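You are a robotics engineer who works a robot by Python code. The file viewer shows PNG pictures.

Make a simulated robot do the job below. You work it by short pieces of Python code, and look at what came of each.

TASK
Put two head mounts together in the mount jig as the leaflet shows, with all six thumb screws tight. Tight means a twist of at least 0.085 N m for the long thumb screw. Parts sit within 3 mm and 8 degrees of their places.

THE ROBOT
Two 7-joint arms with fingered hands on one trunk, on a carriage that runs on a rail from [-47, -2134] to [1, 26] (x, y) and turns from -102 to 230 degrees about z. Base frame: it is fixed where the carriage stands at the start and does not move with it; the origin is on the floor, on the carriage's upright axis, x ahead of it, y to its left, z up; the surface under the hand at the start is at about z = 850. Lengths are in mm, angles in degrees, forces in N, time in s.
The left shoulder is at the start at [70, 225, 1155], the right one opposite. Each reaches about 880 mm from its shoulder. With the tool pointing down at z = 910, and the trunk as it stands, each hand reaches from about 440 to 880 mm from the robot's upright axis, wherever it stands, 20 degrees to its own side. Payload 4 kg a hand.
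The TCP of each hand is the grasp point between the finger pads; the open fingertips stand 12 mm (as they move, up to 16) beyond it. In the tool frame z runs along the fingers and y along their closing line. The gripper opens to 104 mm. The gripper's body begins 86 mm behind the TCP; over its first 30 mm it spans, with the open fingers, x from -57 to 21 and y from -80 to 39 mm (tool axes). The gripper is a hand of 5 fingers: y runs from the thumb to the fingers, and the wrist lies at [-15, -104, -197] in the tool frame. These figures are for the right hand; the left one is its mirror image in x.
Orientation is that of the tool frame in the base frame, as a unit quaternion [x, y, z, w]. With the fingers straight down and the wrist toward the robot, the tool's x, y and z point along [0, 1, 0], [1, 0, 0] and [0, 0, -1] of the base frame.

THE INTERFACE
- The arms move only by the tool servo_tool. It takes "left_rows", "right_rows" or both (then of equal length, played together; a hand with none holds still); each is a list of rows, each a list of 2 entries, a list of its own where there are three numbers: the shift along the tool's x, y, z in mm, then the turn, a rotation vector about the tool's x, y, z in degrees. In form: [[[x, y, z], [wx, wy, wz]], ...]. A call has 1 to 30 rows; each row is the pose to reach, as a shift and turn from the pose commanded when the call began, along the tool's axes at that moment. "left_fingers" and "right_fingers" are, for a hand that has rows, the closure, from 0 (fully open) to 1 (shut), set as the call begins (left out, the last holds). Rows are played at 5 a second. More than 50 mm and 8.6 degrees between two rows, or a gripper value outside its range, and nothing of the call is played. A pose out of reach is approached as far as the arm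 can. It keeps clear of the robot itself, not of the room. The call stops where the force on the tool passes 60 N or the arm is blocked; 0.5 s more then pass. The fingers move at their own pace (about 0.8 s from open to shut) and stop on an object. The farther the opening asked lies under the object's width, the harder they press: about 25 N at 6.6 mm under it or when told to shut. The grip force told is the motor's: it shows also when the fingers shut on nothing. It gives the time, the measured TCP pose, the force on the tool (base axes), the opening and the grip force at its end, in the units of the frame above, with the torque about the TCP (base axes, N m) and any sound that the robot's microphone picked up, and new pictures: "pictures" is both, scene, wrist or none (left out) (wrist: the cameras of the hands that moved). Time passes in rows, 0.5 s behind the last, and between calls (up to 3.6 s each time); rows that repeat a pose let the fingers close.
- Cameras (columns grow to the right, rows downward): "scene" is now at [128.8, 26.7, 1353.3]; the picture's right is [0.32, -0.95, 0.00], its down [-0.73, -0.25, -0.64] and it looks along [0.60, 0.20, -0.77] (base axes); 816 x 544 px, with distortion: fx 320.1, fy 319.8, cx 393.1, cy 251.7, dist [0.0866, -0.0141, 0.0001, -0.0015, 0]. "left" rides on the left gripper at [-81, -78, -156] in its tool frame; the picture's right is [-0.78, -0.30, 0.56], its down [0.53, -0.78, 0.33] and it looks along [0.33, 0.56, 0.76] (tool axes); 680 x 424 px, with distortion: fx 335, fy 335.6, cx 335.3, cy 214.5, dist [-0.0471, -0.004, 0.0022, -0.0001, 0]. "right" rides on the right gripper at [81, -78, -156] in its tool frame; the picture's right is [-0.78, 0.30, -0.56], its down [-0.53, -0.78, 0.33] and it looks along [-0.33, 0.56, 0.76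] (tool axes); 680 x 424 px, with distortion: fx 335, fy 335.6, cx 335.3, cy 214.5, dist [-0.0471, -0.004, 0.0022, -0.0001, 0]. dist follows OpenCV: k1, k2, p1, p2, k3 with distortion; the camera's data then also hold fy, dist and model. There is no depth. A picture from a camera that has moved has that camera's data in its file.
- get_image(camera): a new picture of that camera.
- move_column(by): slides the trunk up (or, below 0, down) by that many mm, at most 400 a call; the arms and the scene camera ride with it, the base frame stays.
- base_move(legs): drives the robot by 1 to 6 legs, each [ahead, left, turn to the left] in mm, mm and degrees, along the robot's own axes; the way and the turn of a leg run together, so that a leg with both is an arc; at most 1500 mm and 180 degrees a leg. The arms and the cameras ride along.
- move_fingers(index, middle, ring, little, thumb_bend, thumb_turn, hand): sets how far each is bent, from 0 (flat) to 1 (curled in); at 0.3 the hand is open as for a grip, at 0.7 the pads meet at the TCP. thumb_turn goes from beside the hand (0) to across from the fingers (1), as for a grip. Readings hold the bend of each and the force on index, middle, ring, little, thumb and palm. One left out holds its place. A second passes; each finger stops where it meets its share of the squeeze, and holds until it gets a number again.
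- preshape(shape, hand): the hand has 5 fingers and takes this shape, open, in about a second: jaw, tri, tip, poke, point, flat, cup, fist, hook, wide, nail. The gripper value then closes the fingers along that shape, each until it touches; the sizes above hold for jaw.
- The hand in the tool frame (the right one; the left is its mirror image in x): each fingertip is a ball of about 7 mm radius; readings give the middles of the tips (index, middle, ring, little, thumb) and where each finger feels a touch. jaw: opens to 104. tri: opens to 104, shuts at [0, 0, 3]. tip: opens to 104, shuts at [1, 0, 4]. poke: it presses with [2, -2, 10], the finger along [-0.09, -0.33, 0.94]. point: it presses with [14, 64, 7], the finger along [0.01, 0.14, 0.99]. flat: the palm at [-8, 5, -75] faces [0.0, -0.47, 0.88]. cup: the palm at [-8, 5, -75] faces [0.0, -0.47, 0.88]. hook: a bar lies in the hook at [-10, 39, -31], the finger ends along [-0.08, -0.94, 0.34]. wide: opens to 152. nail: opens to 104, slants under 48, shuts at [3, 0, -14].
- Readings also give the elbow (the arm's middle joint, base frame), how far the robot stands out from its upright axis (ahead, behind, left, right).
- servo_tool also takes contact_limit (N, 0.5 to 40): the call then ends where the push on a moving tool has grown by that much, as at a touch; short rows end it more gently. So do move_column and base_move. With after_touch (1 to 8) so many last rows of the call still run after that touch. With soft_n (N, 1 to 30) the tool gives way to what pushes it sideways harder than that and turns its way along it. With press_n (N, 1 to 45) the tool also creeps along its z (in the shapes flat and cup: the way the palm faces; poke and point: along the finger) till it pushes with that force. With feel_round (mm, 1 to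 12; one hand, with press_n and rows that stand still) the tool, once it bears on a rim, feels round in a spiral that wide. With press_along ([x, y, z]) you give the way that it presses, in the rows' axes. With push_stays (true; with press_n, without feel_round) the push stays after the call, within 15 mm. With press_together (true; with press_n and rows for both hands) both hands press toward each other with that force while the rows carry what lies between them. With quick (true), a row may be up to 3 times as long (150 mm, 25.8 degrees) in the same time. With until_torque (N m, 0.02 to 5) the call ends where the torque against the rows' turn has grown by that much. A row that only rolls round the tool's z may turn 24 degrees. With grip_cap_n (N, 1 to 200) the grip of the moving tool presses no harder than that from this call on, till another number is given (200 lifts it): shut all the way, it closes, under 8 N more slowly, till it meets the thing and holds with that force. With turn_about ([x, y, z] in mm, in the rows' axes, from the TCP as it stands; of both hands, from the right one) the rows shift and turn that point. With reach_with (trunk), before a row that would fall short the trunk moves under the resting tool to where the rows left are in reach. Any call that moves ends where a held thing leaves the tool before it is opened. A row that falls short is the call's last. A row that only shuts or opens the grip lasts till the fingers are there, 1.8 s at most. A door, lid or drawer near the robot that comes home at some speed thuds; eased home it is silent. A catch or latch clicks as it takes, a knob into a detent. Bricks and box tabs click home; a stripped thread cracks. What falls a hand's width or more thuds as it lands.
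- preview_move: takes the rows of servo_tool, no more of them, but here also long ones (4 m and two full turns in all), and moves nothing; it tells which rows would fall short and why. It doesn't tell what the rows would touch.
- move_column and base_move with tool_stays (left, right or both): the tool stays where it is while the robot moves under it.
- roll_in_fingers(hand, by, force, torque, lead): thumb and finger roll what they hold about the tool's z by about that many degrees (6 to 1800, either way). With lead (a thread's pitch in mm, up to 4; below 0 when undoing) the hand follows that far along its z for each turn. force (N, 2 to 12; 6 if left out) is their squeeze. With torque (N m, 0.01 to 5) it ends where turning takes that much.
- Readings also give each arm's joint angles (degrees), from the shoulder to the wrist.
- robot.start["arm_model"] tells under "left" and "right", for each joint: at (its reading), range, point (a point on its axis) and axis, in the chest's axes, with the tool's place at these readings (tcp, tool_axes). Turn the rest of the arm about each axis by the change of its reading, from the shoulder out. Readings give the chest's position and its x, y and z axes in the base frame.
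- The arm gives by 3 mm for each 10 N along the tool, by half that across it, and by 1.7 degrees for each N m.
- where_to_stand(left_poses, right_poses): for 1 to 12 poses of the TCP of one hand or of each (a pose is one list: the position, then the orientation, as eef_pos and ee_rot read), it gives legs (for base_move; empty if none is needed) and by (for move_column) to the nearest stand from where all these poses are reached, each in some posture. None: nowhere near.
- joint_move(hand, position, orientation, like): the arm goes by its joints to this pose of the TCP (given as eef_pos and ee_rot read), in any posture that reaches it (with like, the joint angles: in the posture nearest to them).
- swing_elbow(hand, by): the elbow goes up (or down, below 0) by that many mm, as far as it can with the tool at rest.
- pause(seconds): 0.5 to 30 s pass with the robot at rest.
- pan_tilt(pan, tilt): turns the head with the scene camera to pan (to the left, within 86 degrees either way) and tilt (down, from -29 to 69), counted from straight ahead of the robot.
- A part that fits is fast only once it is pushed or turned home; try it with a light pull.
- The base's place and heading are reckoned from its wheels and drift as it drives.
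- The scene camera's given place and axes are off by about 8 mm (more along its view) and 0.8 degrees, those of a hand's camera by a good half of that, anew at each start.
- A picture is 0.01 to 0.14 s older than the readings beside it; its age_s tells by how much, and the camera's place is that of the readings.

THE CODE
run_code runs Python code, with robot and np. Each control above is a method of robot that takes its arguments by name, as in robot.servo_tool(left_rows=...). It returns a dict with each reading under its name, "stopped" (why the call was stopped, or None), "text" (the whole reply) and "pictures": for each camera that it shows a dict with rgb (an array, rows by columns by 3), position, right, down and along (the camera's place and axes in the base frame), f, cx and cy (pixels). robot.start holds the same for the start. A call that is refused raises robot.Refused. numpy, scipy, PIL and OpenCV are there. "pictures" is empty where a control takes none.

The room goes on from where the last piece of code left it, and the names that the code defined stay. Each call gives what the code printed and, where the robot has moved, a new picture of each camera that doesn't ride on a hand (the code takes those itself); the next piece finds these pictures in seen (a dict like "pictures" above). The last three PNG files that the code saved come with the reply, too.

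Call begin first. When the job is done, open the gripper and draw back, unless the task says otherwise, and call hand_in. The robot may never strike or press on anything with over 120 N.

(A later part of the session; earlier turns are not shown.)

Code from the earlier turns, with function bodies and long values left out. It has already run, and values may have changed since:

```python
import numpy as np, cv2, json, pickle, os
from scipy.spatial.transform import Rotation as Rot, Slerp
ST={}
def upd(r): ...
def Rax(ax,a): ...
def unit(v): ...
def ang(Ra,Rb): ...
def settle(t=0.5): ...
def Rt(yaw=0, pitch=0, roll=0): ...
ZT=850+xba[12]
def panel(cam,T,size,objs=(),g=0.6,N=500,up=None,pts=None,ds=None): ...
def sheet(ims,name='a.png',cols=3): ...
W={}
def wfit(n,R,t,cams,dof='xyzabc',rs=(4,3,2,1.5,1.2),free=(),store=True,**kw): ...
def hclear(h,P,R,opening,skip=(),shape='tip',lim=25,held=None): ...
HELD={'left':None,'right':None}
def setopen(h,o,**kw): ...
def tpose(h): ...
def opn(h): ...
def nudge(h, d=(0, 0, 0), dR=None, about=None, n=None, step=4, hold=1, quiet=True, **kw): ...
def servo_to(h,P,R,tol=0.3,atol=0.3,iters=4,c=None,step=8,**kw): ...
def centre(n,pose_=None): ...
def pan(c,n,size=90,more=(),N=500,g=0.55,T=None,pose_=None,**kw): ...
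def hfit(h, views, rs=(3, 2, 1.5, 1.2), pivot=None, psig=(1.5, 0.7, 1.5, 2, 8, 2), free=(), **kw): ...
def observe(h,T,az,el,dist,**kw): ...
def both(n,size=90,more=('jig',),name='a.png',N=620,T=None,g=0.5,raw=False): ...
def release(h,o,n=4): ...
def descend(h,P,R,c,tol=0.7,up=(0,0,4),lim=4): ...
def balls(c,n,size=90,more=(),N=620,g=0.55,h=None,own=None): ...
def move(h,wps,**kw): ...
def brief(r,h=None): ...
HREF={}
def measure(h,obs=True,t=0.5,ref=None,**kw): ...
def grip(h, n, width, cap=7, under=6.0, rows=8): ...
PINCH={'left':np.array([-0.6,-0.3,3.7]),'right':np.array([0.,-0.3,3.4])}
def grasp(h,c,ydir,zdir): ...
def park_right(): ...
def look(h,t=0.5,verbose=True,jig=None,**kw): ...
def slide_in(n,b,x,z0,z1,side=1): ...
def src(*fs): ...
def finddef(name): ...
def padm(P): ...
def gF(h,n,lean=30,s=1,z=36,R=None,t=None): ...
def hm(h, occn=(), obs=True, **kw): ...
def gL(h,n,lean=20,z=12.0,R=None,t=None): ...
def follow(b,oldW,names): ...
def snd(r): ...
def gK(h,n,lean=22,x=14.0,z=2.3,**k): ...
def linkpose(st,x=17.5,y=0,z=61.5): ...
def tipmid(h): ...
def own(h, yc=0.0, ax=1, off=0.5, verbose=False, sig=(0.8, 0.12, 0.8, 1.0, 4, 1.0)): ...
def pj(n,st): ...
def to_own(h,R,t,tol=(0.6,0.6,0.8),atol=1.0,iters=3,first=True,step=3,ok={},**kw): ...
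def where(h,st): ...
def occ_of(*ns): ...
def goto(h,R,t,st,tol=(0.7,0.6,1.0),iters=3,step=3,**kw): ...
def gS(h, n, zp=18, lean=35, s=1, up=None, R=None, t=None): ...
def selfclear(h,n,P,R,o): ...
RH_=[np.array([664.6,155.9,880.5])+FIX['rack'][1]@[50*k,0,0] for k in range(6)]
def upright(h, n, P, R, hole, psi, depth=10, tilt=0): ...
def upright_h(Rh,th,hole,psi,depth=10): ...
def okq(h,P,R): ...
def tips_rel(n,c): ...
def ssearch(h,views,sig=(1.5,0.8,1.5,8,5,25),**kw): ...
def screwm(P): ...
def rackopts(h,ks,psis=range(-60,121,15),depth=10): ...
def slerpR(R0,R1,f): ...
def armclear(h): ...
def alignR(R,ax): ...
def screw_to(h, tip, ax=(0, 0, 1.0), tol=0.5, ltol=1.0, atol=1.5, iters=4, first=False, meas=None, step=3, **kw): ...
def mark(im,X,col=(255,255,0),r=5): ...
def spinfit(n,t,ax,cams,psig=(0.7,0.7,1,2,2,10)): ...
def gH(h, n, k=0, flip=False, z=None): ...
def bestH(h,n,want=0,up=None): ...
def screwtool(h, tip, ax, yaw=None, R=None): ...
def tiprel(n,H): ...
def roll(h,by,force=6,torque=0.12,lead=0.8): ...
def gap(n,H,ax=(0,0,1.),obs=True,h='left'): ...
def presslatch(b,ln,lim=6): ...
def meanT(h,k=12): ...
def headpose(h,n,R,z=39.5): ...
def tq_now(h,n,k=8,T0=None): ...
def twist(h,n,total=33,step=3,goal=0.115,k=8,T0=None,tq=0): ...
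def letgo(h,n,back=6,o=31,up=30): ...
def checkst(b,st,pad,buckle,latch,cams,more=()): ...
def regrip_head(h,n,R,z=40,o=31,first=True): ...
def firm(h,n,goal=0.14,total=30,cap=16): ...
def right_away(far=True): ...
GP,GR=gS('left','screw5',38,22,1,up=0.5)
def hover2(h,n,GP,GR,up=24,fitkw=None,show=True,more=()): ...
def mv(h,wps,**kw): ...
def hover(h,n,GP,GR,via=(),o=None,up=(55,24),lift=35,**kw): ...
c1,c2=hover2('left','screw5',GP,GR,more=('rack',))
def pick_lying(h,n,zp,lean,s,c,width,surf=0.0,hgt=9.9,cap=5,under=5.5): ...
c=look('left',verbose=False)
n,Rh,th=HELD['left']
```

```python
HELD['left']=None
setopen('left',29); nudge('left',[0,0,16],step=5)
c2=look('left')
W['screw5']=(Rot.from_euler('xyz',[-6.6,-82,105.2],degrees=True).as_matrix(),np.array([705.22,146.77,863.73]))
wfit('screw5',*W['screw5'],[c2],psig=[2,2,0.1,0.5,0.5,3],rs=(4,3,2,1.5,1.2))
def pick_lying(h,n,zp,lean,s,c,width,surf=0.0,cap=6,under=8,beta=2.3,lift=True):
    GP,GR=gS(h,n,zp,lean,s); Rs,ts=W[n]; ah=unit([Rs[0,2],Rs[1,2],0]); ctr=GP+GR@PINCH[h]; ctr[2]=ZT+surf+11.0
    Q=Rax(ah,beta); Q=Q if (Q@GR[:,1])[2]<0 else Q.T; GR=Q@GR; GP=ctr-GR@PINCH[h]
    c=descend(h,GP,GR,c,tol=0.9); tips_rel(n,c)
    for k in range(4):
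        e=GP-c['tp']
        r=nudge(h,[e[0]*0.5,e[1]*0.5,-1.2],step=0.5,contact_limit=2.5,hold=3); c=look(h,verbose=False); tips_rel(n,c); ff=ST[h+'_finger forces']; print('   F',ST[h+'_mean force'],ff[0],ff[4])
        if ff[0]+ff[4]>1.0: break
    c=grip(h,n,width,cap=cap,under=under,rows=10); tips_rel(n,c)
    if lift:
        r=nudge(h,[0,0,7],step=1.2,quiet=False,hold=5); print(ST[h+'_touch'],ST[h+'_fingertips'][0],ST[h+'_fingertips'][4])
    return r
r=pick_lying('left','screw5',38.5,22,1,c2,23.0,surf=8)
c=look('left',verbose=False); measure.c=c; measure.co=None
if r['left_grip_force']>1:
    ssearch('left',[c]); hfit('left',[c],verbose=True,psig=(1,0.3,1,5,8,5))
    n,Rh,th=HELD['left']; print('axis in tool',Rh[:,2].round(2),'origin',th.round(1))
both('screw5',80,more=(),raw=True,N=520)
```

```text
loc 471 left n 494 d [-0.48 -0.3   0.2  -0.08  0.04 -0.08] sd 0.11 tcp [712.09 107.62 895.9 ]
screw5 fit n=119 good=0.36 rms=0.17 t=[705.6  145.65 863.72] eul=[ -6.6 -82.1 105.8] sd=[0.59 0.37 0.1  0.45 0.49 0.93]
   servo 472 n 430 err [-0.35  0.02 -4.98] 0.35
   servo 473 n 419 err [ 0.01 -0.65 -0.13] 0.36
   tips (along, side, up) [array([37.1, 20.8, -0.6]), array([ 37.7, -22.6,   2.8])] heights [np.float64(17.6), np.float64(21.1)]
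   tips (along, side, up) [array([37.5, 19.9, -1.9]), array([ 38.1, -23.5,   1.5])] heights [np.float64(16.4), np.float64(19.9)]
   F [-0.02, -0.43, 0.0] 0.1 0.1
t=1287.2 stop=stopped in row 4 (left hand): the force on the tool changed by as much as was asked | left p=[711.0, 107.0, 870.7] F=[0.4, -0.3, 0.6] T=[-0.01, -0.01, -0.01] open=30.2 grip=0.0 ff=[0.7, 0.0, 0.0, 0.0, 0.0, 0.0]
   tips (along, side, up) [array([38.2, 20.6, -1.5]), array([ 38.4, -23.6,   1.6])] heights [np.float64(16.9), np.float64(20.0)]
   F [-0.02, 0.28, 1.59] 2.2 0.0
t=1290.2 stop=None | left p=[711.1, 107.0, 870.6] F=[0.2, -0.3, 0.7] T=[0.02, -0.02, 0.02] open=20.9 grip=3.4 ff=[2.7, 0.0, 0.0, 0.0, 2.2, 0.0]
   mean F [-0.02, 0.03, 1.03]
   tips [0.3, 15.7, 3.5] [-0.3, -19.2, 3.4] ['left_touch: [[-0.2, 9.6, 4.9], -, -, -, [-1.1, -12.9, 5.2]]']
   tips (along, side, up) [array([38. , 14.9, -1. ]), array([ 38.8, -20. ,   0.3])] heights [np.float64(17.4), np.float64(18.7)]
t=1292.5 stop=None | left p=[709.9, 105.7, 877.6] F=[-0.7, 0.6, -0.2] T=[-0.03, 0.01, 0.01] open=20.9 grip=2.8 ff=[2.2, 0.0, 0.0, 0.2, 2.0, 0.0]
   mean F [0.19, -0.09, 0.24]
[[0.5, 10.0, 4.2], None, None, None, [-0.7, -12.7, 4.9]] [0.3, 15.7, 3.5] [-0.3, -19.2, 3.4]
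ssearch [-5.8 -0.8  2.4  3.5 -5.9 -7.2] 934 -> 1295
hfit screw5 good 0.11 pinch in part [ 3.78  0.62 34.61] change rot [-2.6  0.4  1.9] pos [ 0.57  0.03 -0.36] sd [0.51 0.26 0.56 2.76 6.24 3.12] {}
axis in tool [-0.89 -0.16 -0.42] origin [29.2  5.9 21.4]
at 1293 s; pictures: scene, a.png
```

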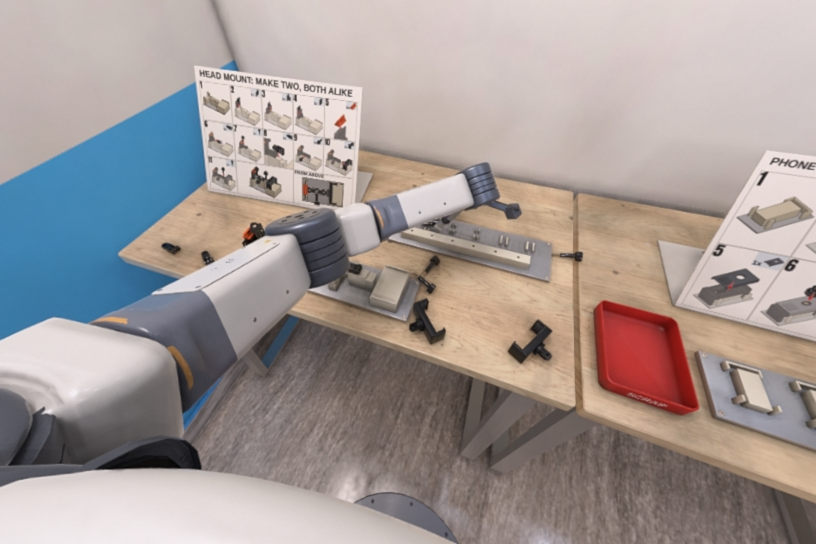

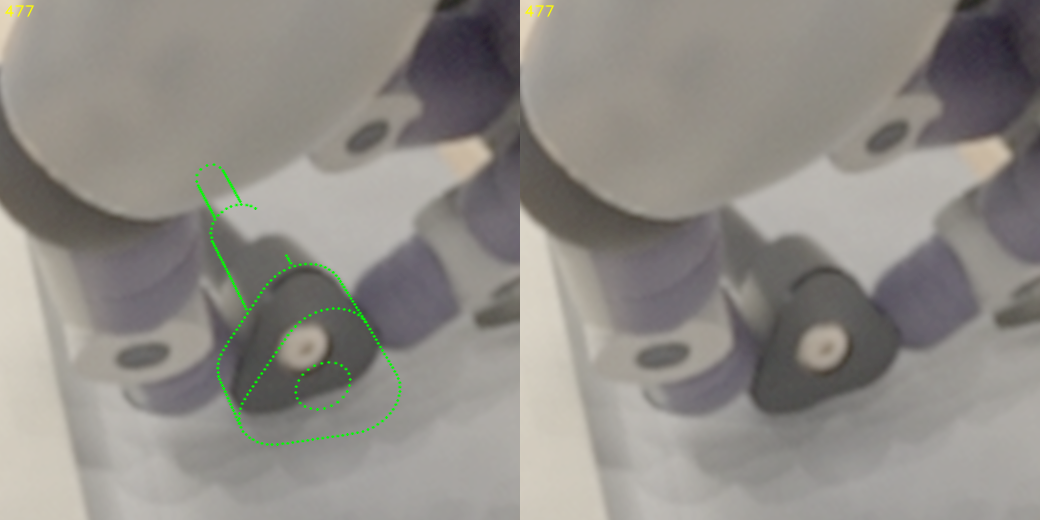

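```python
HELD['left']=HREF['left']; ca=c
r=upd(robot.pause(seconds=4)); brief(r,'left'); print(ST['left_touch'])
r=nudge('left',[0,0,25],step=3,quiet=False); print(ST['left_touch'])
c=look('left',verbose=False); measure.c=c
hfit('left',[c],verbose=True,psig=(1,0.5,1,3,6,3),rs=(4,3,2,1.5,1.2))
n,Rh,th=HELD['left']; print('axis in tool',Rh[:,2].round(2),'origin',th.round(1))
rackopts('left',(0,1,2,3,4))
sheet([panel(ca,ca['tp'],80,g=0.5,N=460),panel(c,c['tp'],80,g=0.5,N=460),pan(c,'screw5',80,more=(),N=460)],'a.png',3)
```

```text
t=1297.0 stop=None | left p=[709.9, 105.6, 877.6] F=[-0.8, 0.0, 0.3] T=[0.03, 0.01, 0.0] open=20.9 grip=3.1 ff=[2.2, 0.0, 0.0, 0.0, 1.9, 0.0]
   mean F [0.09, 0.05, -0.25]
[[-0.3, 9.0, 4.1], None, None, None, [-1.4, -13.5, 5.6]]
t=1299.4 stop=None | left p=[711.6, 105.9, 902.0] F=[-0.9, -0.1, -0.7] T=[0.01, 0.03, -0.03] open=21.0 grip=2.8 ff=[2.4, 0.0, 0.1, 0.0, 2.0, 0.0]
[[-0.1, 9.7, 3.7], None, None, None, [-0.6, -12.1, 4.5]]
hfit screw5 good 0.10 pinch in part [-0.48  0.74 38.69] change rot [-0.1  1.8 -0.5] pos [ 0.29 -0.04 -0.05] sd [0.41 0.49 0.9  2.89 3.21 2.24] {}
axis in tool [-0.89  0.   -0.47] origin [34.5  0.7 20.8]
   hole 0 [(-30, 15, 25.0), (-15, 51, 25.0), (0, 58, 25.0), (15, 59, 9.8), (45, 45, 21.3), (60, 38, 25.0), (75, 31, 25.0), (90, 23, 25.0), (105, 16, 25.0), (120, 8, 25.0)]
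   hole 1 [(-30, 28, 25.0), (-15, 51, 25.0), (0, 55, 19.7), (30, 49, 19.5), (45, 44, 25.0), (60, 33, 25.0), (75, 26, 25.0), (90, 19, 25.0), (105, 12, 25.0), (120, 7, 25.0)]
   hole 2 [(-30, 33, 25.0), (-15, 49, 25.0), (0, 59, 20.4), (15, 57, 22.6), (30, 50, 23.0), (45, 38, 25.0), (60, 28, 25.0), (75, 21, 25.0), (90, 17, 25.0), (105, 11, 25.0), (120, 4, 25.0)]
   hole 3 [(-30, 34, 25.0), (-15, 45, 25.0), (0, 56, 23.1), (15, 53, 22.6), (30, 42, 23.0), (45, 32, 25.0), (60, 24, 25.0), (75, 20, 25.0), (90, 14, 25.0), (105, 8, 25.0)]
   hole 4 [(-30, 30, 25.0), (-15, 41, 25.0), (0, 44, 23.1), (15, 46, 22.6), (30, 36, 23.0), (45, 29, 25.0), (60, 23, 25.0), (75, 17, 25.0), (90, 7, 25.0)]
at 1300 s; pictures: scene, a.png
```

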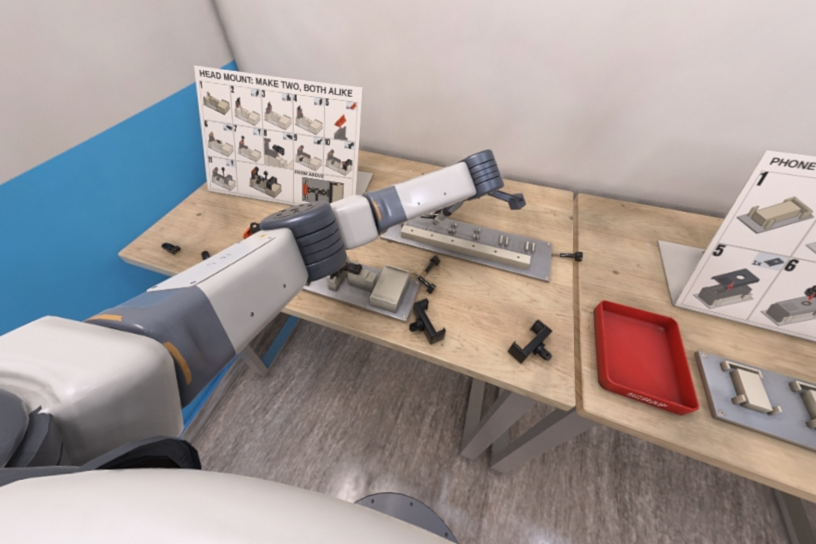

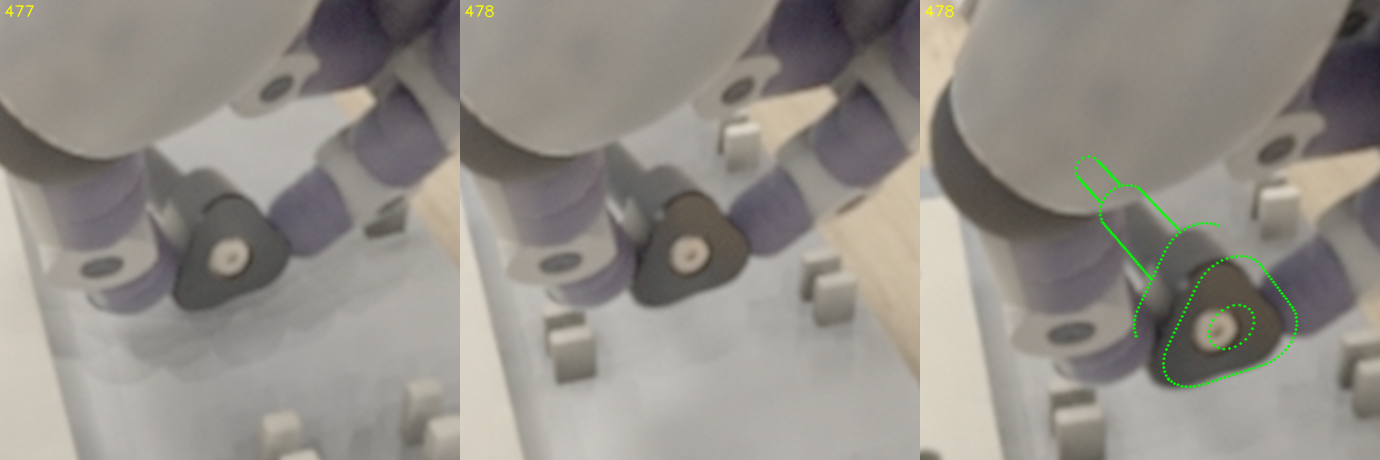

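```python
n,Rh,th=HELD['left']; HELD['left']=(n,Rh,th+[0,-2.0,0]); hfit('left',[c],verbose=True,psig=(1,0.5,1,3,6,3),rs=(3,2,1.5,1.2))
def to_rack(k,psi=35,obs_az=45,park_via=True):
    n,Rh,th=HELD['left']; HREF['left']=HELD['left']
    PF,PR=upright_h(Rh,th,RH_[k],psi,10); p0,R0=tpose('left')
    mid=(p0+PF)/2; mid[2]=max(PF[2]+55,p0[2]+35)
    mv('left',[(p0+[0,0,30],R0),(mid,slerpR(R0,PR,0.6)),(PF+[0,0,50],PR),(PF+[0,0,32],PR)],step=12,astep=4)
    print(ST['left_joint angles'],ST['left_finger forces'],armclear('left'))
    assert ST['left_grip_force']>0.8
    if park_via: move('right',[(np.array([520,-300,1080.]),Rt(10,15))])
    co=observe('right',RH_[k]+[0,0,24],obs_az,22,205,tol=(30,10,25),oth=[(PF,PR)],n=500)
    c=look('left',verbose=False); co=look('right',0,verbose=False)
    ssearch('left',[(co,c)],sig=(1,1,1,6,4,8)); measure('left',verbose=True); measure('left',verbose=True)
    both(n,110,more=('rack',),T=RH_[k]+[0,0,48],N=560)
to_rack(4)
```

```text
hfit screw5 good 0.20 pinch in part [-0.32 -1.36 38.75] change rot [-0.8  0.6  0.7] pos [-0.08 -0.08  0.29] sd [0.34 0.37 0.71 2.46 2.79 1.77] {}
  path: near [] margin 29 q [28, 8, -41, 93, -12, -49, 111] 
[28.9, 9.2, -43.1, 93.1, -11.4, -49.7, 113.4] [2.4, 0.0, 0.0, 0.0, 2.2, 0.1] []
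  path: near [] margin 16 q [54, 80, -52, 128, 52, -55, 46] 
  obs 1.01 [ 668. -169.  910.] [45, 44, -62, 95, 13, -32, 39] 49 ((31, 27, 208), array([180.,  92.]), 74) of 76
  obs 1.08 [ 678. -132.  961.] [53, 43, -70, 98, 13, -29, 10] 46 ((30, 24, 214), array([214., 128.]), 37) of 76
  path: near [] margin 16 q [43, 43, -60, 95, 14, -33, 37] 
loc 479 right n 300 d [ 0.73  0.27 -1.18  0.05  0.02  0.01] sd 0.11 tcp [ 669.01 -168.21  913.14]
ssearch [ 0.5 -0.1  0.7 -1.7 -0.5  2.3] 756 -> 977
hfit screw5 good 0.29 pinch in part [ 0.28 -1.67 38.6 ] change rot [-0.1  0.6 -0.3] pos [-0.97 -0.18 -0.15] sd [0.15 0.24 0.24 1.41 0.27 1.06] {}
hfit screw5 good 0.30 pinch in part [ 0.21 -1.74 38.47] change rot [ 0.1  0.  -0.2] pos [-0.08 -0.08 -0.11] sd [0.15 0.23 0.24 1.4  0.26 1.05] {}
at 1313 s; pictures: scene, a.png
```

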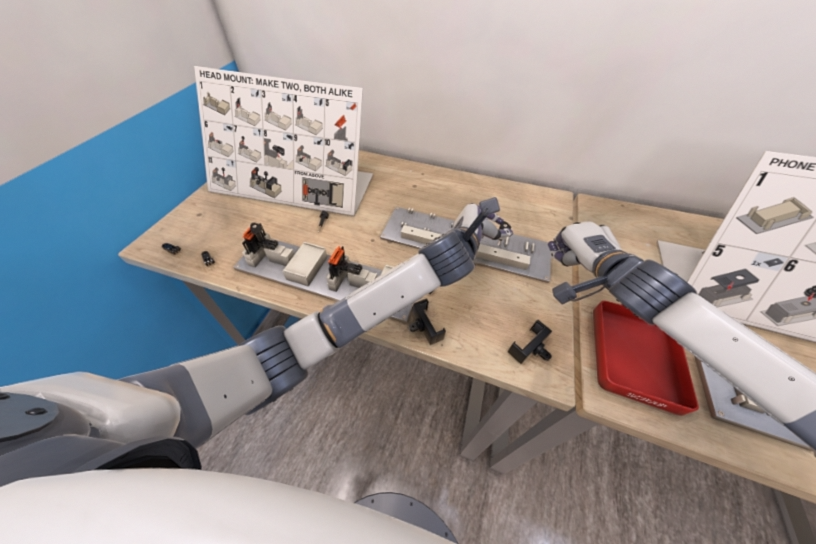

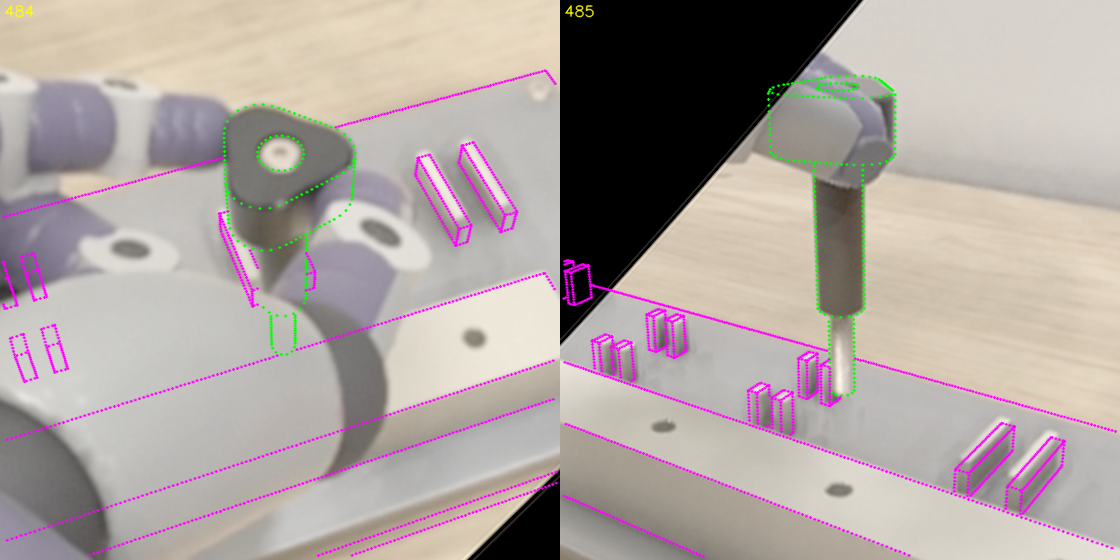

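```python
def rack_in(k,rel=True):
    n=HELD['left'][0]; H=RH_[k]
    screw_to('left',H+[0,0,3.5],tol=0.6,contact_limit=2); c0=measure.co
    T=H+[0,0,8]; im0=mark(pan(c0,n,40,more=(),T=T,N=420),H)
    def st():
        measure('left'); Rn,tn=W[n]; e=tn-18*Rn[:,2]-H; print('   tip',e.round(1),Rn[:,2].round(3),'F',ST['left_mean force']); return e
    Rn,tn=W[n]; e=tn-18*Rn[:,2]-H
    r=nudge('left',[-e[0]*0.6,-e[1]*0.6,-2.0-e[2]],step=0.8,contact_limit=1.8,hold=2); e=st(); ok=not r['stopped'] and abs(ST['left_mean force'][2])<0.7 and e[2]<-0.8
    if ok:
        r=nudge('left',[-e[0]*0.6,-e[1]*0.6,-11-e[2]],step=1,contact_limit=1.8,hold=2); e=st(); ok=e[2]<-8
    T=H+[0,0,22]
    sheet([im0,mark(pan(measure.co,n,80,more=(),T=T,N=420),H),panel(measure.co,T,80,g=0.7,N=420)],'a.png',3)
    return ok
ok=rack_in(4); print(ok)
```

```text
tip err [  0.19   0.64 -20.6 ] tilt 1.0
   tip err [-0.44  0.56 -4.07] tilt 0.1
   tip err [-0.05 -0.32 -0.99] tilt 0.2
   tip [-0.3 -0.4 -2.4] [ 0.005 -0.016  1.   ] F [-0.24, 0.24, -0.17]
   tip [  0.6   1.  -11.2] [ 0.007 -0.009  1.   ] F [-0.23, -0.11, -0.11]
True
at 1323 s; pictures: scene, a.png
```

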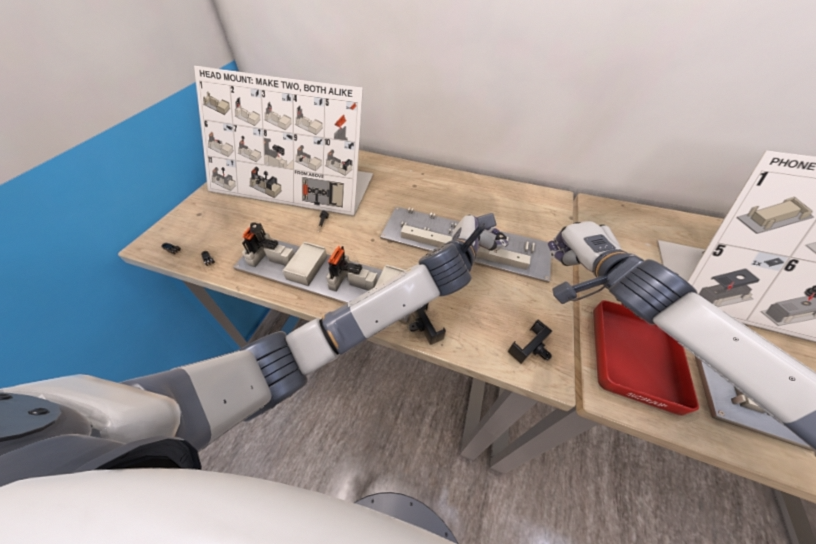

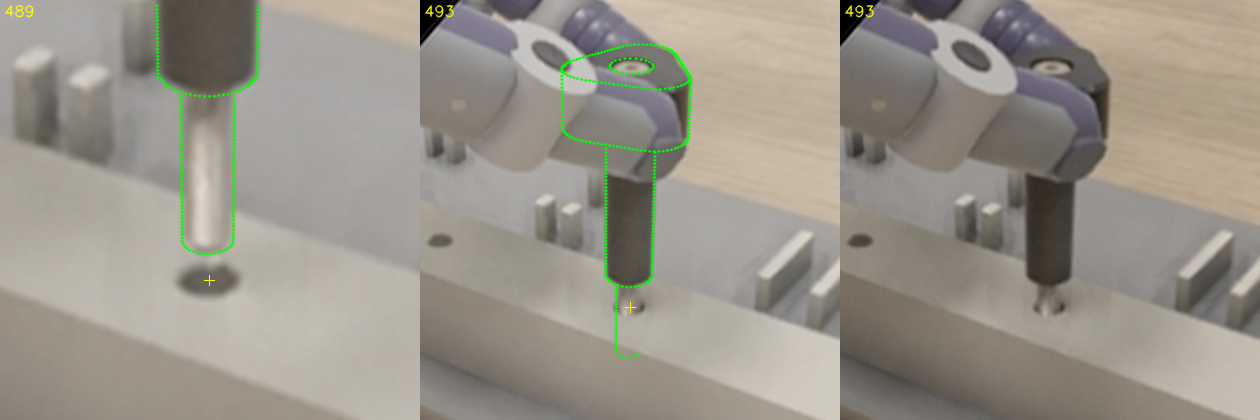

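```python
def rack_release(k):
    n=HELD['left'][0]; o=opn('left')
    r=release('left',max(o+12,22),3); snd(r); setopen('left',36)
    p0,R0=tpose('left'); b=-unit([R0[0,2],R0[1,2],0])
    nudge('left',b*22+[0,0,10],step=5); nudge('left',b*15+[0,0,45],step=12)
    cl=look('left',verbose=False); cr=look('right',0,verbose=False)
    spinfit(n,RH_[k],[0,0,1],[cl,cr]); print('   off hole',(W[n][1]-RH_[k]).round(1))
    sheet([pan(cl,n,80,more=(),N=400),pan(cr,n,80,more=(),N=400)],'a.png',2)
def right_from_rack():
    p0,R0=tpose('right'); move('right',[(p0+[-30,-20,70],R0),(np.array([520,-300,1080.]),Rt(10,15)),(np.array([500,-400,1150.]),Rt(-10,10))])
rack_release(4)
right_from_rack()
for zp in (21,22,23,24):
    o=[]
    for lean in (-10,0,10):
        P,R=gS('left','screw4',zp,lean,1,up=0.3)
        o.append((lean,float(selfclear('left','screw4',P,R,7)[0]),[tuple(map(str,x)) for x in hclear('left',P,R,14,skip=('screw4',))[:2]]))
    print('  ',zp,*o)
```

```text
t=1324.3 stop=None | left p=[660.7, -39.7, 925.9] F=[0.1, 0.6, 0.4] T=[-0.04, -0.01, -0.01] open=32.6 grip=0.1 ff=[0.0, 0.1, 0.0, 0.0, 0.0, 0.0]
   mean F [0.04, 0.07, -0.16]
screw5 score 0.33 shoulder [660.04 -43.57 880.44] axis [-0.002  0.001  1.   ] lobe az 19.4
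   off hole [-0.   0.5 -0.1]
  path: near [] margin 16 q [60, 87, -44, 124, 63, -72, 49] 
   21 (-10, 2.9, [('0.9', 'thumb', 'jig'), ('5.4', 'thumb', 'table')]) (0, 2.9, [('1.0', 'thumb', 'jig'), ('5.9', 'thumb', 'table')]) (10, 2.6, [('1.0', 'thumb', 'jig'), ('5.4', 'thumb', 'table')])
   22 (-10, 1.9, [('1.7', 'thumb', 'jig'), ('5.2', 'thumb', 'table')]) (0, 1.9, [('1.8', 'thumb', 'jig'), ('5.7', 'thumb', 'table')]) (10, 1.6, [('1.8', 'thumb', 'jig'), ('5.2', 'thumb', 'table')])
   23 (-10, 0.9, [('2.6', 'thumb', 'jig'), ('5.0', 'thumb', 'table')]) (0, 0.9, [('2.6', 'thumb', 'jig'), ('5.5', 'thumb', 'table')]) (10, 0.6, [('2.7', 'thumb', 'jig'), ('5.0', 'thumb', 'table')])
   24 (-10, -0.1, [('3.4', 'thumb', 'jig'), ('4.8', 'thumb', 'table')]) (0, -0.1, [('3.5', 'thumb', 'jig'), ('5.3', 'thumb', 'table')]) (10, -0.4, [('3.5', 'thumb', 'jig'), ('4.8', 'thumb', 'table')])
at 1332 s; pictures: scene, a.png
```

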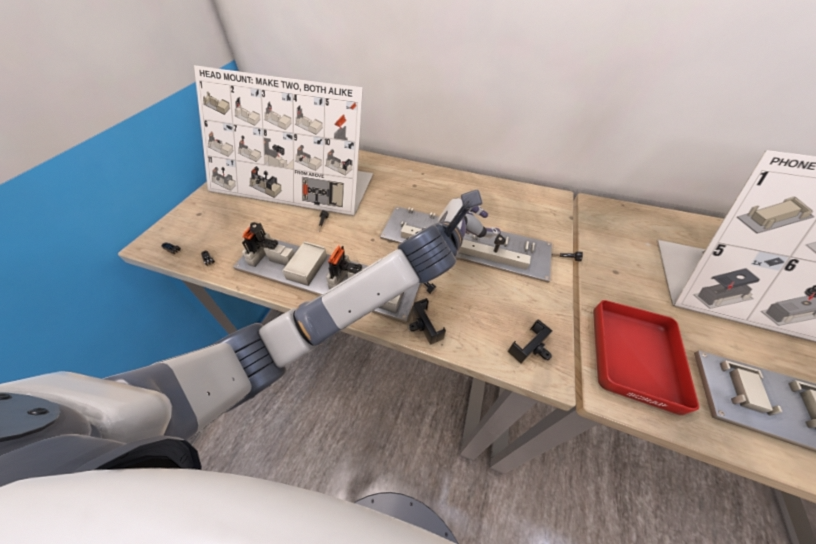

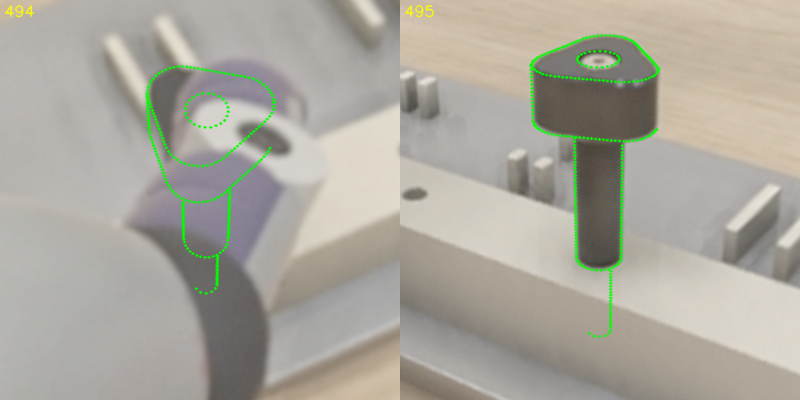

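```python
GP,GR=gS('left','screw4',22,0,1,up=0.3)
c1,c2=hover('left','screw4',GP,GR,o=16,more=('jig','screw3'),via=[(np.array([600,30,1020.]),slerpR(tpose('left')[1],GR,0.7))])
```

```text
path: near [] margin 29 q [57, 40, -73, 111, 38, -69, 49] 
loc 496 left n 612 d [-0.29  0.92 -1.   -0.03 -0.05 -0.01] sd 0.06 tcp [535.32  83.9  923.74]
  path: near [] margin 34 q [49, 38, -68, 109, 33, -68, 45] 
loc 497 left n 478 d [-0.48 -0.41 -1.08 -0.03 -0.09  0.02] sd 0.09 tcp [532.88  85.05 892.76]
screw4 fit n=273 good=0.36 rms=0.16 t=[542.51 105.38 868.88] eul=[ 173.6  -78.1 -105.4] sd=[0.23 0.14 0.29 0.82 1.35 0.54]
[48.8, 37.6, -67.5, 109.5, 33.3, -68.2, 45.1]
at 1341 s; pictures: scene, a.png
```

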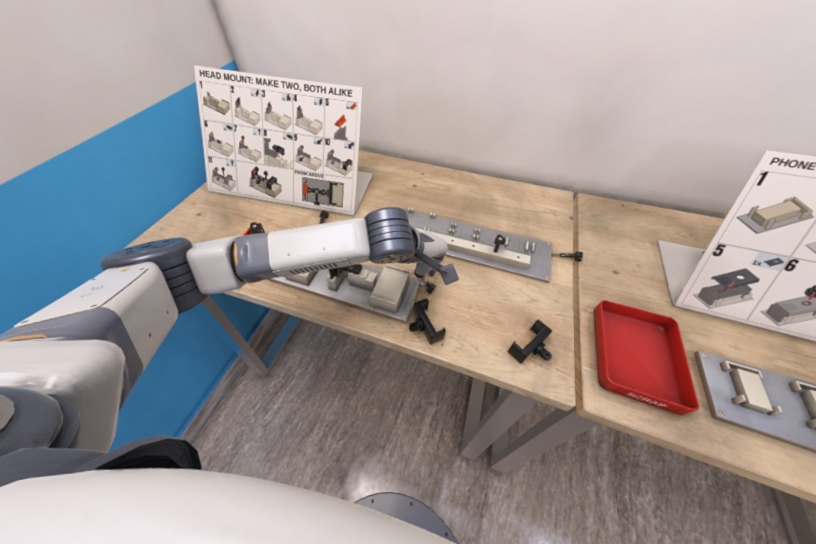

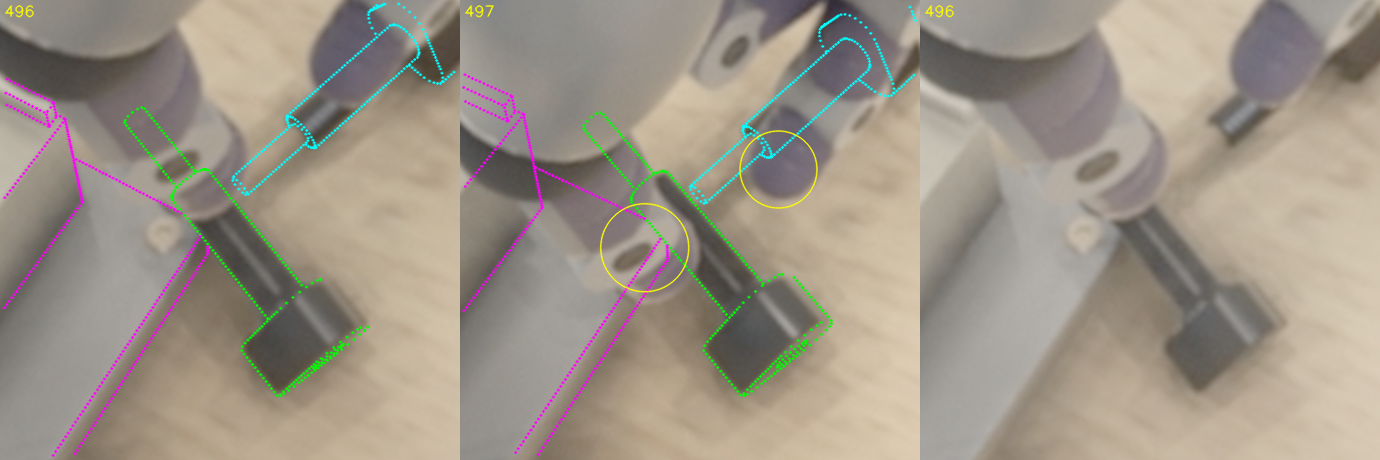

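```python
GP,GR=gS('left','screw4',22,0,1,up=0.2)
c=descend('left',GP,GR,c2,tol=0.8); tips_rel('screw4',c); print(ST['left_finger forces'])
c=grip('left','screw4',9.2,cap=6,under=7,rows=10); tips_rel('screw4',c)
r=nudge('left',[0,0,8],step=1.5,quiet=False,hold=3); print(ST['left_touch'],ST['left_fingertips'][0],ST['left_fingertips'][4])
def sfit(h,verbose=True):
    # own-camera fit of a held screw; its axis lies midway between the tips
    c=look(h,verbose=False); n,Rh,th=HELD[h]; m=tipmid(h); a=Rh[:,2]; q=th+a*((m-th)@a); HELD[h]=(n,Rh,th+[0,m[1]+0.3-q[1],0])
    hfit(h,[c],verbose=verbose,psig=(1,0.3,1,3,6,3),rs=(4,3,2,1.5,1.2)); hfit(h,[c],verbose=verbose,psig=(1,0.3,1,3,6,3),rs=(3,2,1.5,1.2)); measure.c=c; measure.co=None
    n,Rh,th=HELD[h]; print('   axis in tool',Rh[:,2].round(2),'origin',th.round(1)); HREF[h]=HELD[h]; return c
c=sfit('left'); both('screw4',80,more=(),raw=True,N=460)
```

```text
servo 498 n 429 err [ 0.06  0.86 -3.63] 0.33
   servo 499 n 422 err [-0.54 -0.41 -0.68] 0.21
   servo 500 n 419 err [-0.57 -0.16  0.32] 0.19
   tips (along, side, up) [array([22.1, 14.2, -1.1]), array([ 21.1, -15.2,   0.3])] heights [np.float64(12.8), np.float64(14.3)]
[0.1, 0.0, 0.0, 0.0, 1.0, 0.0]
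t=1348.3 stop=None | left p=[535.8, 86.4, 866.7] F=[0.4, 0.2, -0.3] T=[0.02, 0.0, -0.02] open=5.8 grip=5.9 ff=[5.6, 0.0, 0.0, 0.0, 5.5, 0.1]
   mean F [0.04, 0.05, 0.14]
   tips [-1.0, 11.2, 4.0] [1.2, -10.8, 3.2] ['left_touch: [[-0.2, 5.1, 4.4], -, -, -, [0.3, -5.9, 3.0]]']
   tips (along, side, up) [array([21.9, 11.9, -0.5]), array([ 19.6, -10.1,  -0.1])] heights [np.float64(13.4), np.float64(14.3)]
t=1350.2 stop=None | left p=[535.4, 85.4, 875.9] F=[0.0, -0.5, -0.3] T=[0.0, -0.01, 0.03] open=5.8 grip=6.2 ff=[5.5, 0.0, 0.0, 0.0, 5.6, 0.0]
   mean F [-0.34, -0.34, -0.53]
[[-1.6, 5.4, 4.3], None, None, None, [0.2, -5.2, 3.2]] [-1.0, 11.2, 4.0] [0.4, -10.6, 3.0]
hfit screw4 good 0.21 pinch in part [ 0.25  0.5  21.27] change rot [1.  1.3 2.6] pos [ 0.5  -0.08  0.09] sd [0.27 0.25 0.59 2.76 1.33 0.96] {}
hfit screw4 good 0.19 pinch in part [ 0.22  0.49 21.51] change rot [ 0.3 -1.8  0.9] pos [ 0.22  0.   -0.08] sd [0.28 0.25 0.6  2.89 1.62 0.97] {}
   axis in tool [-0.98 -0.07  0.19] origin [21.1  1.9 -0.6]
at 1351 s; pictures: scene, a.png
```

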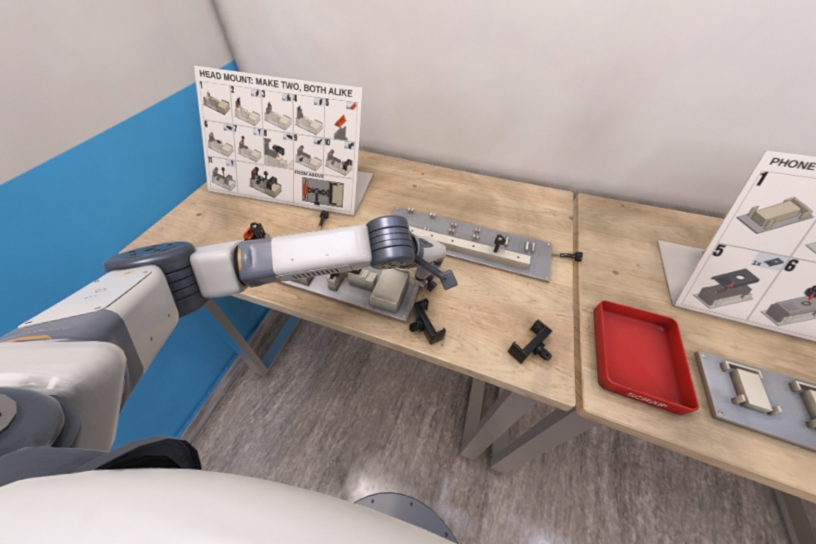

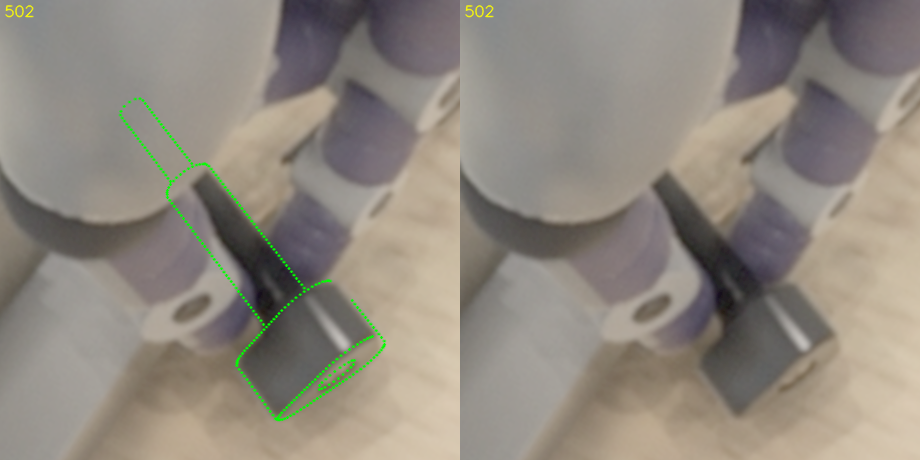

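```python
def pivot_on_table(h,spot,az,lean=34,via=()):
    n=HELD[h][0]; ah=np.array([np.cos(np.radians(az)),np.sin(np.radians(az)),0]); l=np.radians(lean)
    s=1 if (HELD[h][1][0,2]<0)==(h=='left') else -1
    if h=='right': s=1 if HELD[h][1][0,2]<0 else -1
    GP,GR=grasp(h,[spot[0],spot[1],ZT+10.8],np.cross([0,0,1],ah)*s,-np.cos(l)*np.array([0,0,1.])-np.sin(l)*ah)
    p0,R0=tpose(h)
    mv(h,[(p0+[0,0,35],R0)]+list(via)+[(GP+[0,0,70],GR),(GP+[0,0,26],GR)],step=15,astep=5)
    c=look(h,verbose=False); c=servo_to(h,GP+[0,0,16],GR,tol=1.5,atol=2,c=c,iters=1,step=3)
    for k in range(4):
        dz=max(GP[2]-c['tp'][2],-5)
        if dz>-0.6: break
        r=nudge(h,[0,0,dz],step=0.8,contact_limit=3.5,hold=2); c=look(h,verbose=False); ff=ST[h+'_finger forces']
        print('   height',round(c['tp'][2]-GP[2]+10.8,1),'F',ST[h+'_mean force'],ff[0],ff[4],r['stopped'],ST[h+'_touch'][0],ST[h+'_touch'][4])
        if r['stopped']: break
    return c
c=pivot_on_table('left',(585,-105),-150)
T=c['tp']; sheet([panel(c,T,80,g=0.5,N=460)],'a.png',1)
```

```text
path: near [] margin 30 q [59, 7, -83, 86, 16, -64, 16] 
   servo 503 n 341 err [  0.81  -1.05 -12.07] 0.46
   servo end 504 [0.   0.49 0.68] 0.06
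   height 22.2 F [0.84, 0.24, 2.13] 5.6 5.7 None [-0.9, 4.7, 3.8] [0.0, -4.9, 3.1]
t=1362.5 stop=stopped in row 6 (left hand): the force on the tool changed by as much as was asked | left p=[583.2, -104.7, 875.2] F=[1.7, 1.4, 2.5] T=[0.02, -0.03, -0.01] open=6.0 grip=6.0 ff=[5.3, 0.0, 0.1, 0.0, 5.6, 0.1]
   height 21.1 F [1.24, 0.64, 3.24] 5.2 5.8 stopped in row 6 (left hand): the force on the tool changed by as much as was asked; the commanded pose now lies on the row's line, as far along as the tool got [-1.0, 3.9, 3.9] [0.1, -4.7, 2.1]
at 1363 s; pictures: scene, a.png
```

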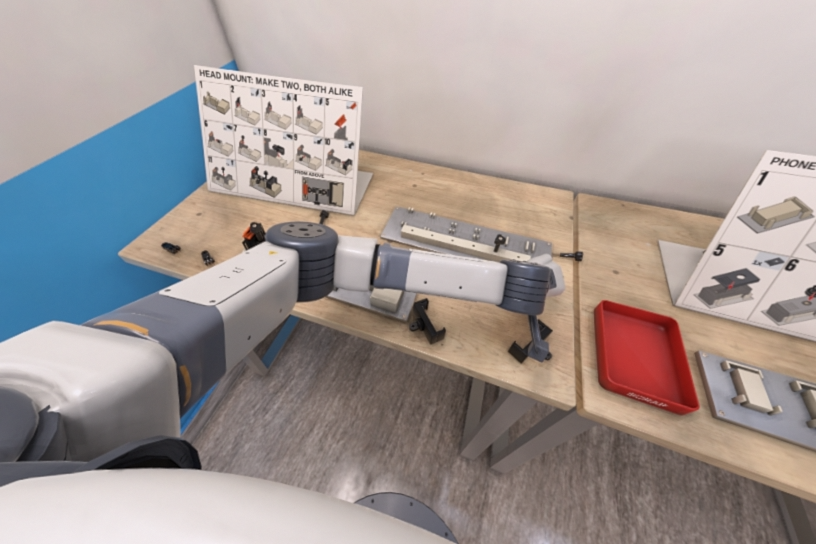

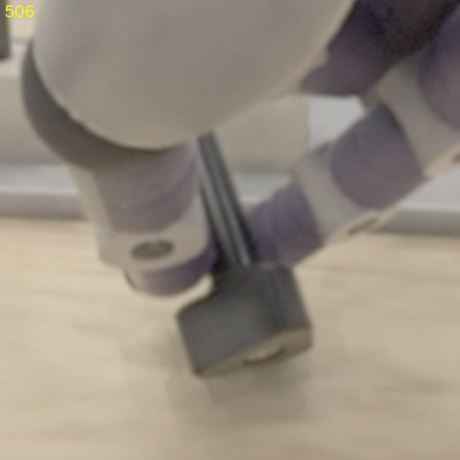

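```python
ah=np.array([np.cos(np.radians(-150)),np.sin(np.radians(-150)),0])
def ballh(h,c): return (c['tp']+c['tR']@PINCH[h])[2]-ZT
for dx,dz in ((3.5,-1.5),(3,-2.5),(2,-3),(1.2,-3)):
    dz=max(dz,10.8-ballh('left',c))
    r=nudge('left',-ah*dx+[0,0,dz],step=0.8,contact_limit=3.5,hold=2); c=look('left',verbose=False); ff=ST['left_finger forces']
    print('   height',round(ballh('left',c),1),'F',ST['left_mean force'],ff[0],ff[4],r['stopped'],ST['left_touch'][0],ST['left_touch'][4])
    if r['stopped']: break
T=c['tp']; sheet([panel(c,T,80,g=0.5,N=460)],'a.png',1)
```

```text
height 19.3 F [0.6, 0.86, 2.8] 5.2 5.6 None [-0.4, 3.9, 3.6] [-0.1, -4.0, 1.6]
   height 17.0 F [0.86, 1.02, 1.79] 5.4 5.6 None [-1.1, 4.5, 4.4] [-0.1, -6.5, 2.2]
   height 14.5 F [0.67, 0.47, 1.7] 5.6 6.0 None [-1.2, 3.9, 3.9] [0.0, -4.9, 2.7]
   height 11.0 F [0.43, 1.02, 0.9] 5.0 5.4 None [-0.4, 3.6, 2.8] [-0.1, -5.1, 2.6]
at 1372 s; pictures: scene, a.png
```

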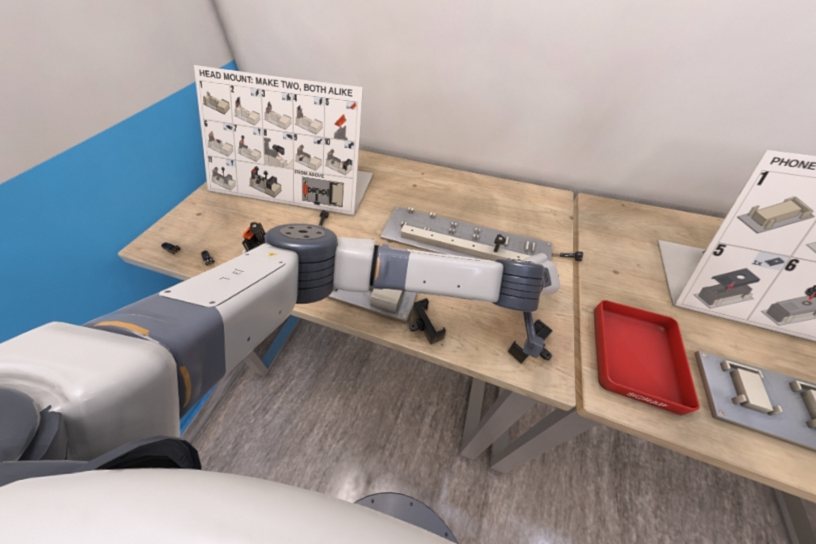

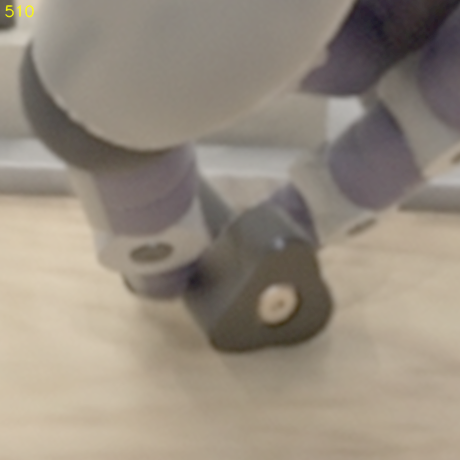

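```python
def setpivot(h,c,el=-4):
    n,Rh,th=HELD[h]; a=c['tR']@Rh[:,2]; cur=np.degrees(np.arcsin(a[2])); c0=np.array([0,0,3.3])
    Q=min([Rax([0,1,0],s*(el-cur)) for s in (1,-1)],key=lambda Q:abs(np.degrees(np.arcsin((c['tR']@Q@Rh[:,2])[2]))-el))
    HELD[h]=(n,Q@Rh,c0+Q@(th-c0))
setpivot('left',c)
nudge('left',[0,0,25],step=4)
c=sfit('left'); both('screw4',80,more=(),raw=True,N=460,name='b.png')
rackopts('left',(3,2),psis=range(0,91,15))
```

```text
hfit screw4 good 0.26 pinch in part [-0.03 -0.21 21.51] change rot [-0.1  5.4  1.8] pos [ 0.15  0.04 -0.23] sd [0.46 0.26 0.54 2.22 2.09 1.31] {}
hfit screw4 good 0.18 pinch in part [ 0.1  -0.21 21.47] change rot [ 0.3 -0.7 -0.5] pos [-0.09 -0.01  0.1 ] sd [0.49 0.29 0.89 2.37 2.85 1.5 ] {}
   axis in tool [-0.9  -0.08 -0.42] origin [19.3  1.6 12.5]
   hole 3 [(45, 31, 10.0), (60, 22, 15.6), (75, 20, 17.0), (90, 15, 10.6)]
   hole 2 [(45, 37, 10.0), (60, 26, 13.3), (75, 20, 9.4), (90, 19, 11.1)]
at 1374 s; pictures: scene, b.png
```

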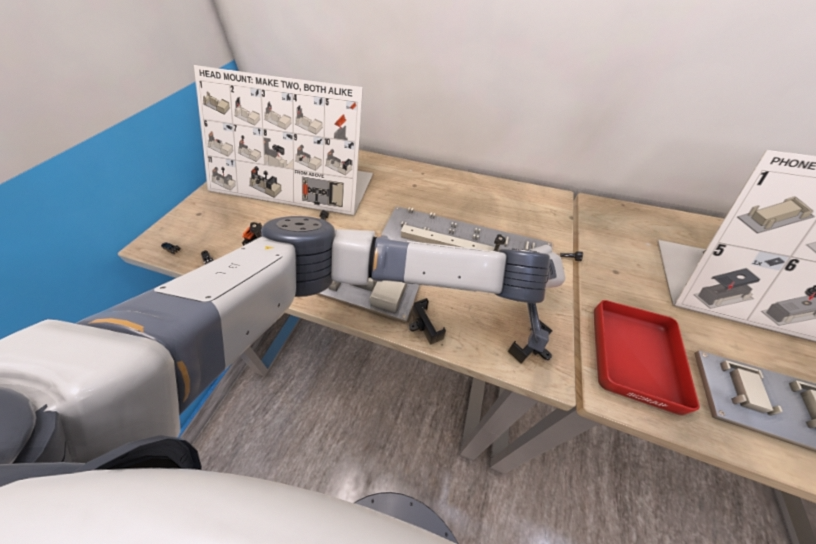

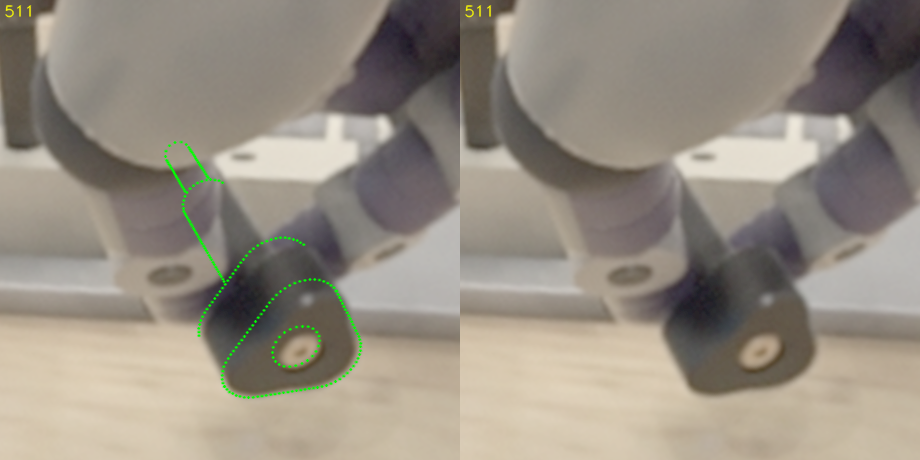

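```python
def to_rack(k,psi=45,obs_az=35,park_via=True):
    n,Rh,th=HELD['left']; HREF['left']=HELD['left']
    PF,PR=upright_h(Rh,th,RH_[k],psi,10); p0,R0=tpose('left'); print(hclear('left',PF,PR,9,skip=(n,))[:3])
    mid=(p0+PF)/2; mid[2]=max(PF[2]+85,p0[2]+55); mid[0]=min(mid[0],610)
    mv('left',[(p0+[0,0,50],R0),(mid,slerpR(R0,PR,0.6)),(PF+[-10,0,65],PR),(PF+[0,0,32],PR)],step=14,astep=5)
    print(ST['left_joint angles'],ST['left_finger forces'],armclear('left'))
    assert ST['left_grip_force']>0.8
    if park_via: move('right',[(np.array([520,-300,1080.]),Rt(10,15))])
    co=observe('right',RH_[k]+[0,0,30],obs_az,22,215,tol=(25,10,25),oth=[(PF,PR)],n=500)
    c=look('left',verbose=False); co=look('right',0,verbose=False)
    ssearch('left',[(co,c)],sig=(1,1,1,6,4,8)); measure('left',verbose=True); measure('left',verbose=True)
    both(n,110,more=('rack',),T=RH_[k]+[0,0,48],N=520,name='b.png')
to_rack(3,50)
```

```text
[(11.1, 'ring', 'rack'), (14.1, 'little', 'screw3'), (19.7, 'little', 'rack')]
  path: near [] margin 23 q [19, 0, -31, 94, -27, -53, 117] 
[25.9, 10.0, -44.0, 94.3, -24.2, -58.1, 130.6] [5.8, 0.1, 0.0, 0.1, 5.9, 0.0] []
  path: near [] margin 16 q [54, 80, -52, 128, 52, -55, 46] 
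  obs 0.7 [688. -57. 972.] [57, 35, -75, 94, 7, -26, 3] 50 ((33, 19, 202), array([224., 143.]), 27) of 52
  obs 0.86 [698. -54. 996.] [60, 34, -74, 94, 13, -29, 0] 50 ((33, 28, 202), array([171., 138.]), 47) of 52
  path: near [] margin 16 q [55, 35, -72, 94, 9, -26, -1] 
loc 512 right n 62 d [-0.34 -0.33 -1.04  0.02  0.1   0.02] sd 0.33 tcp [687.8  -55.99 974.68]
ssearch [ -0.3   0.6  -0.6   5.2   1.3 -11.2] 881 -> 1041
hfit screw4 good 0.34 pinch in part [-0.49  0.07 20.73] change rot [ 0.3  1.6 -3.1] pos [-0.3  -0.21 -0.18] sd [0.14 0.27 0.19 1.48 0.43 0.91] {}
hfit screw4 good 0.39 pinch in part [-0.41 -0.47 21.33] change rot [-1.   0.4  0.7] pos [ 0.59 -0.52  0.16] sd [0.11 0.18 0.17 1.36 0.41 0.69] {}
at 1390 s; pictures: scene, b.png
```

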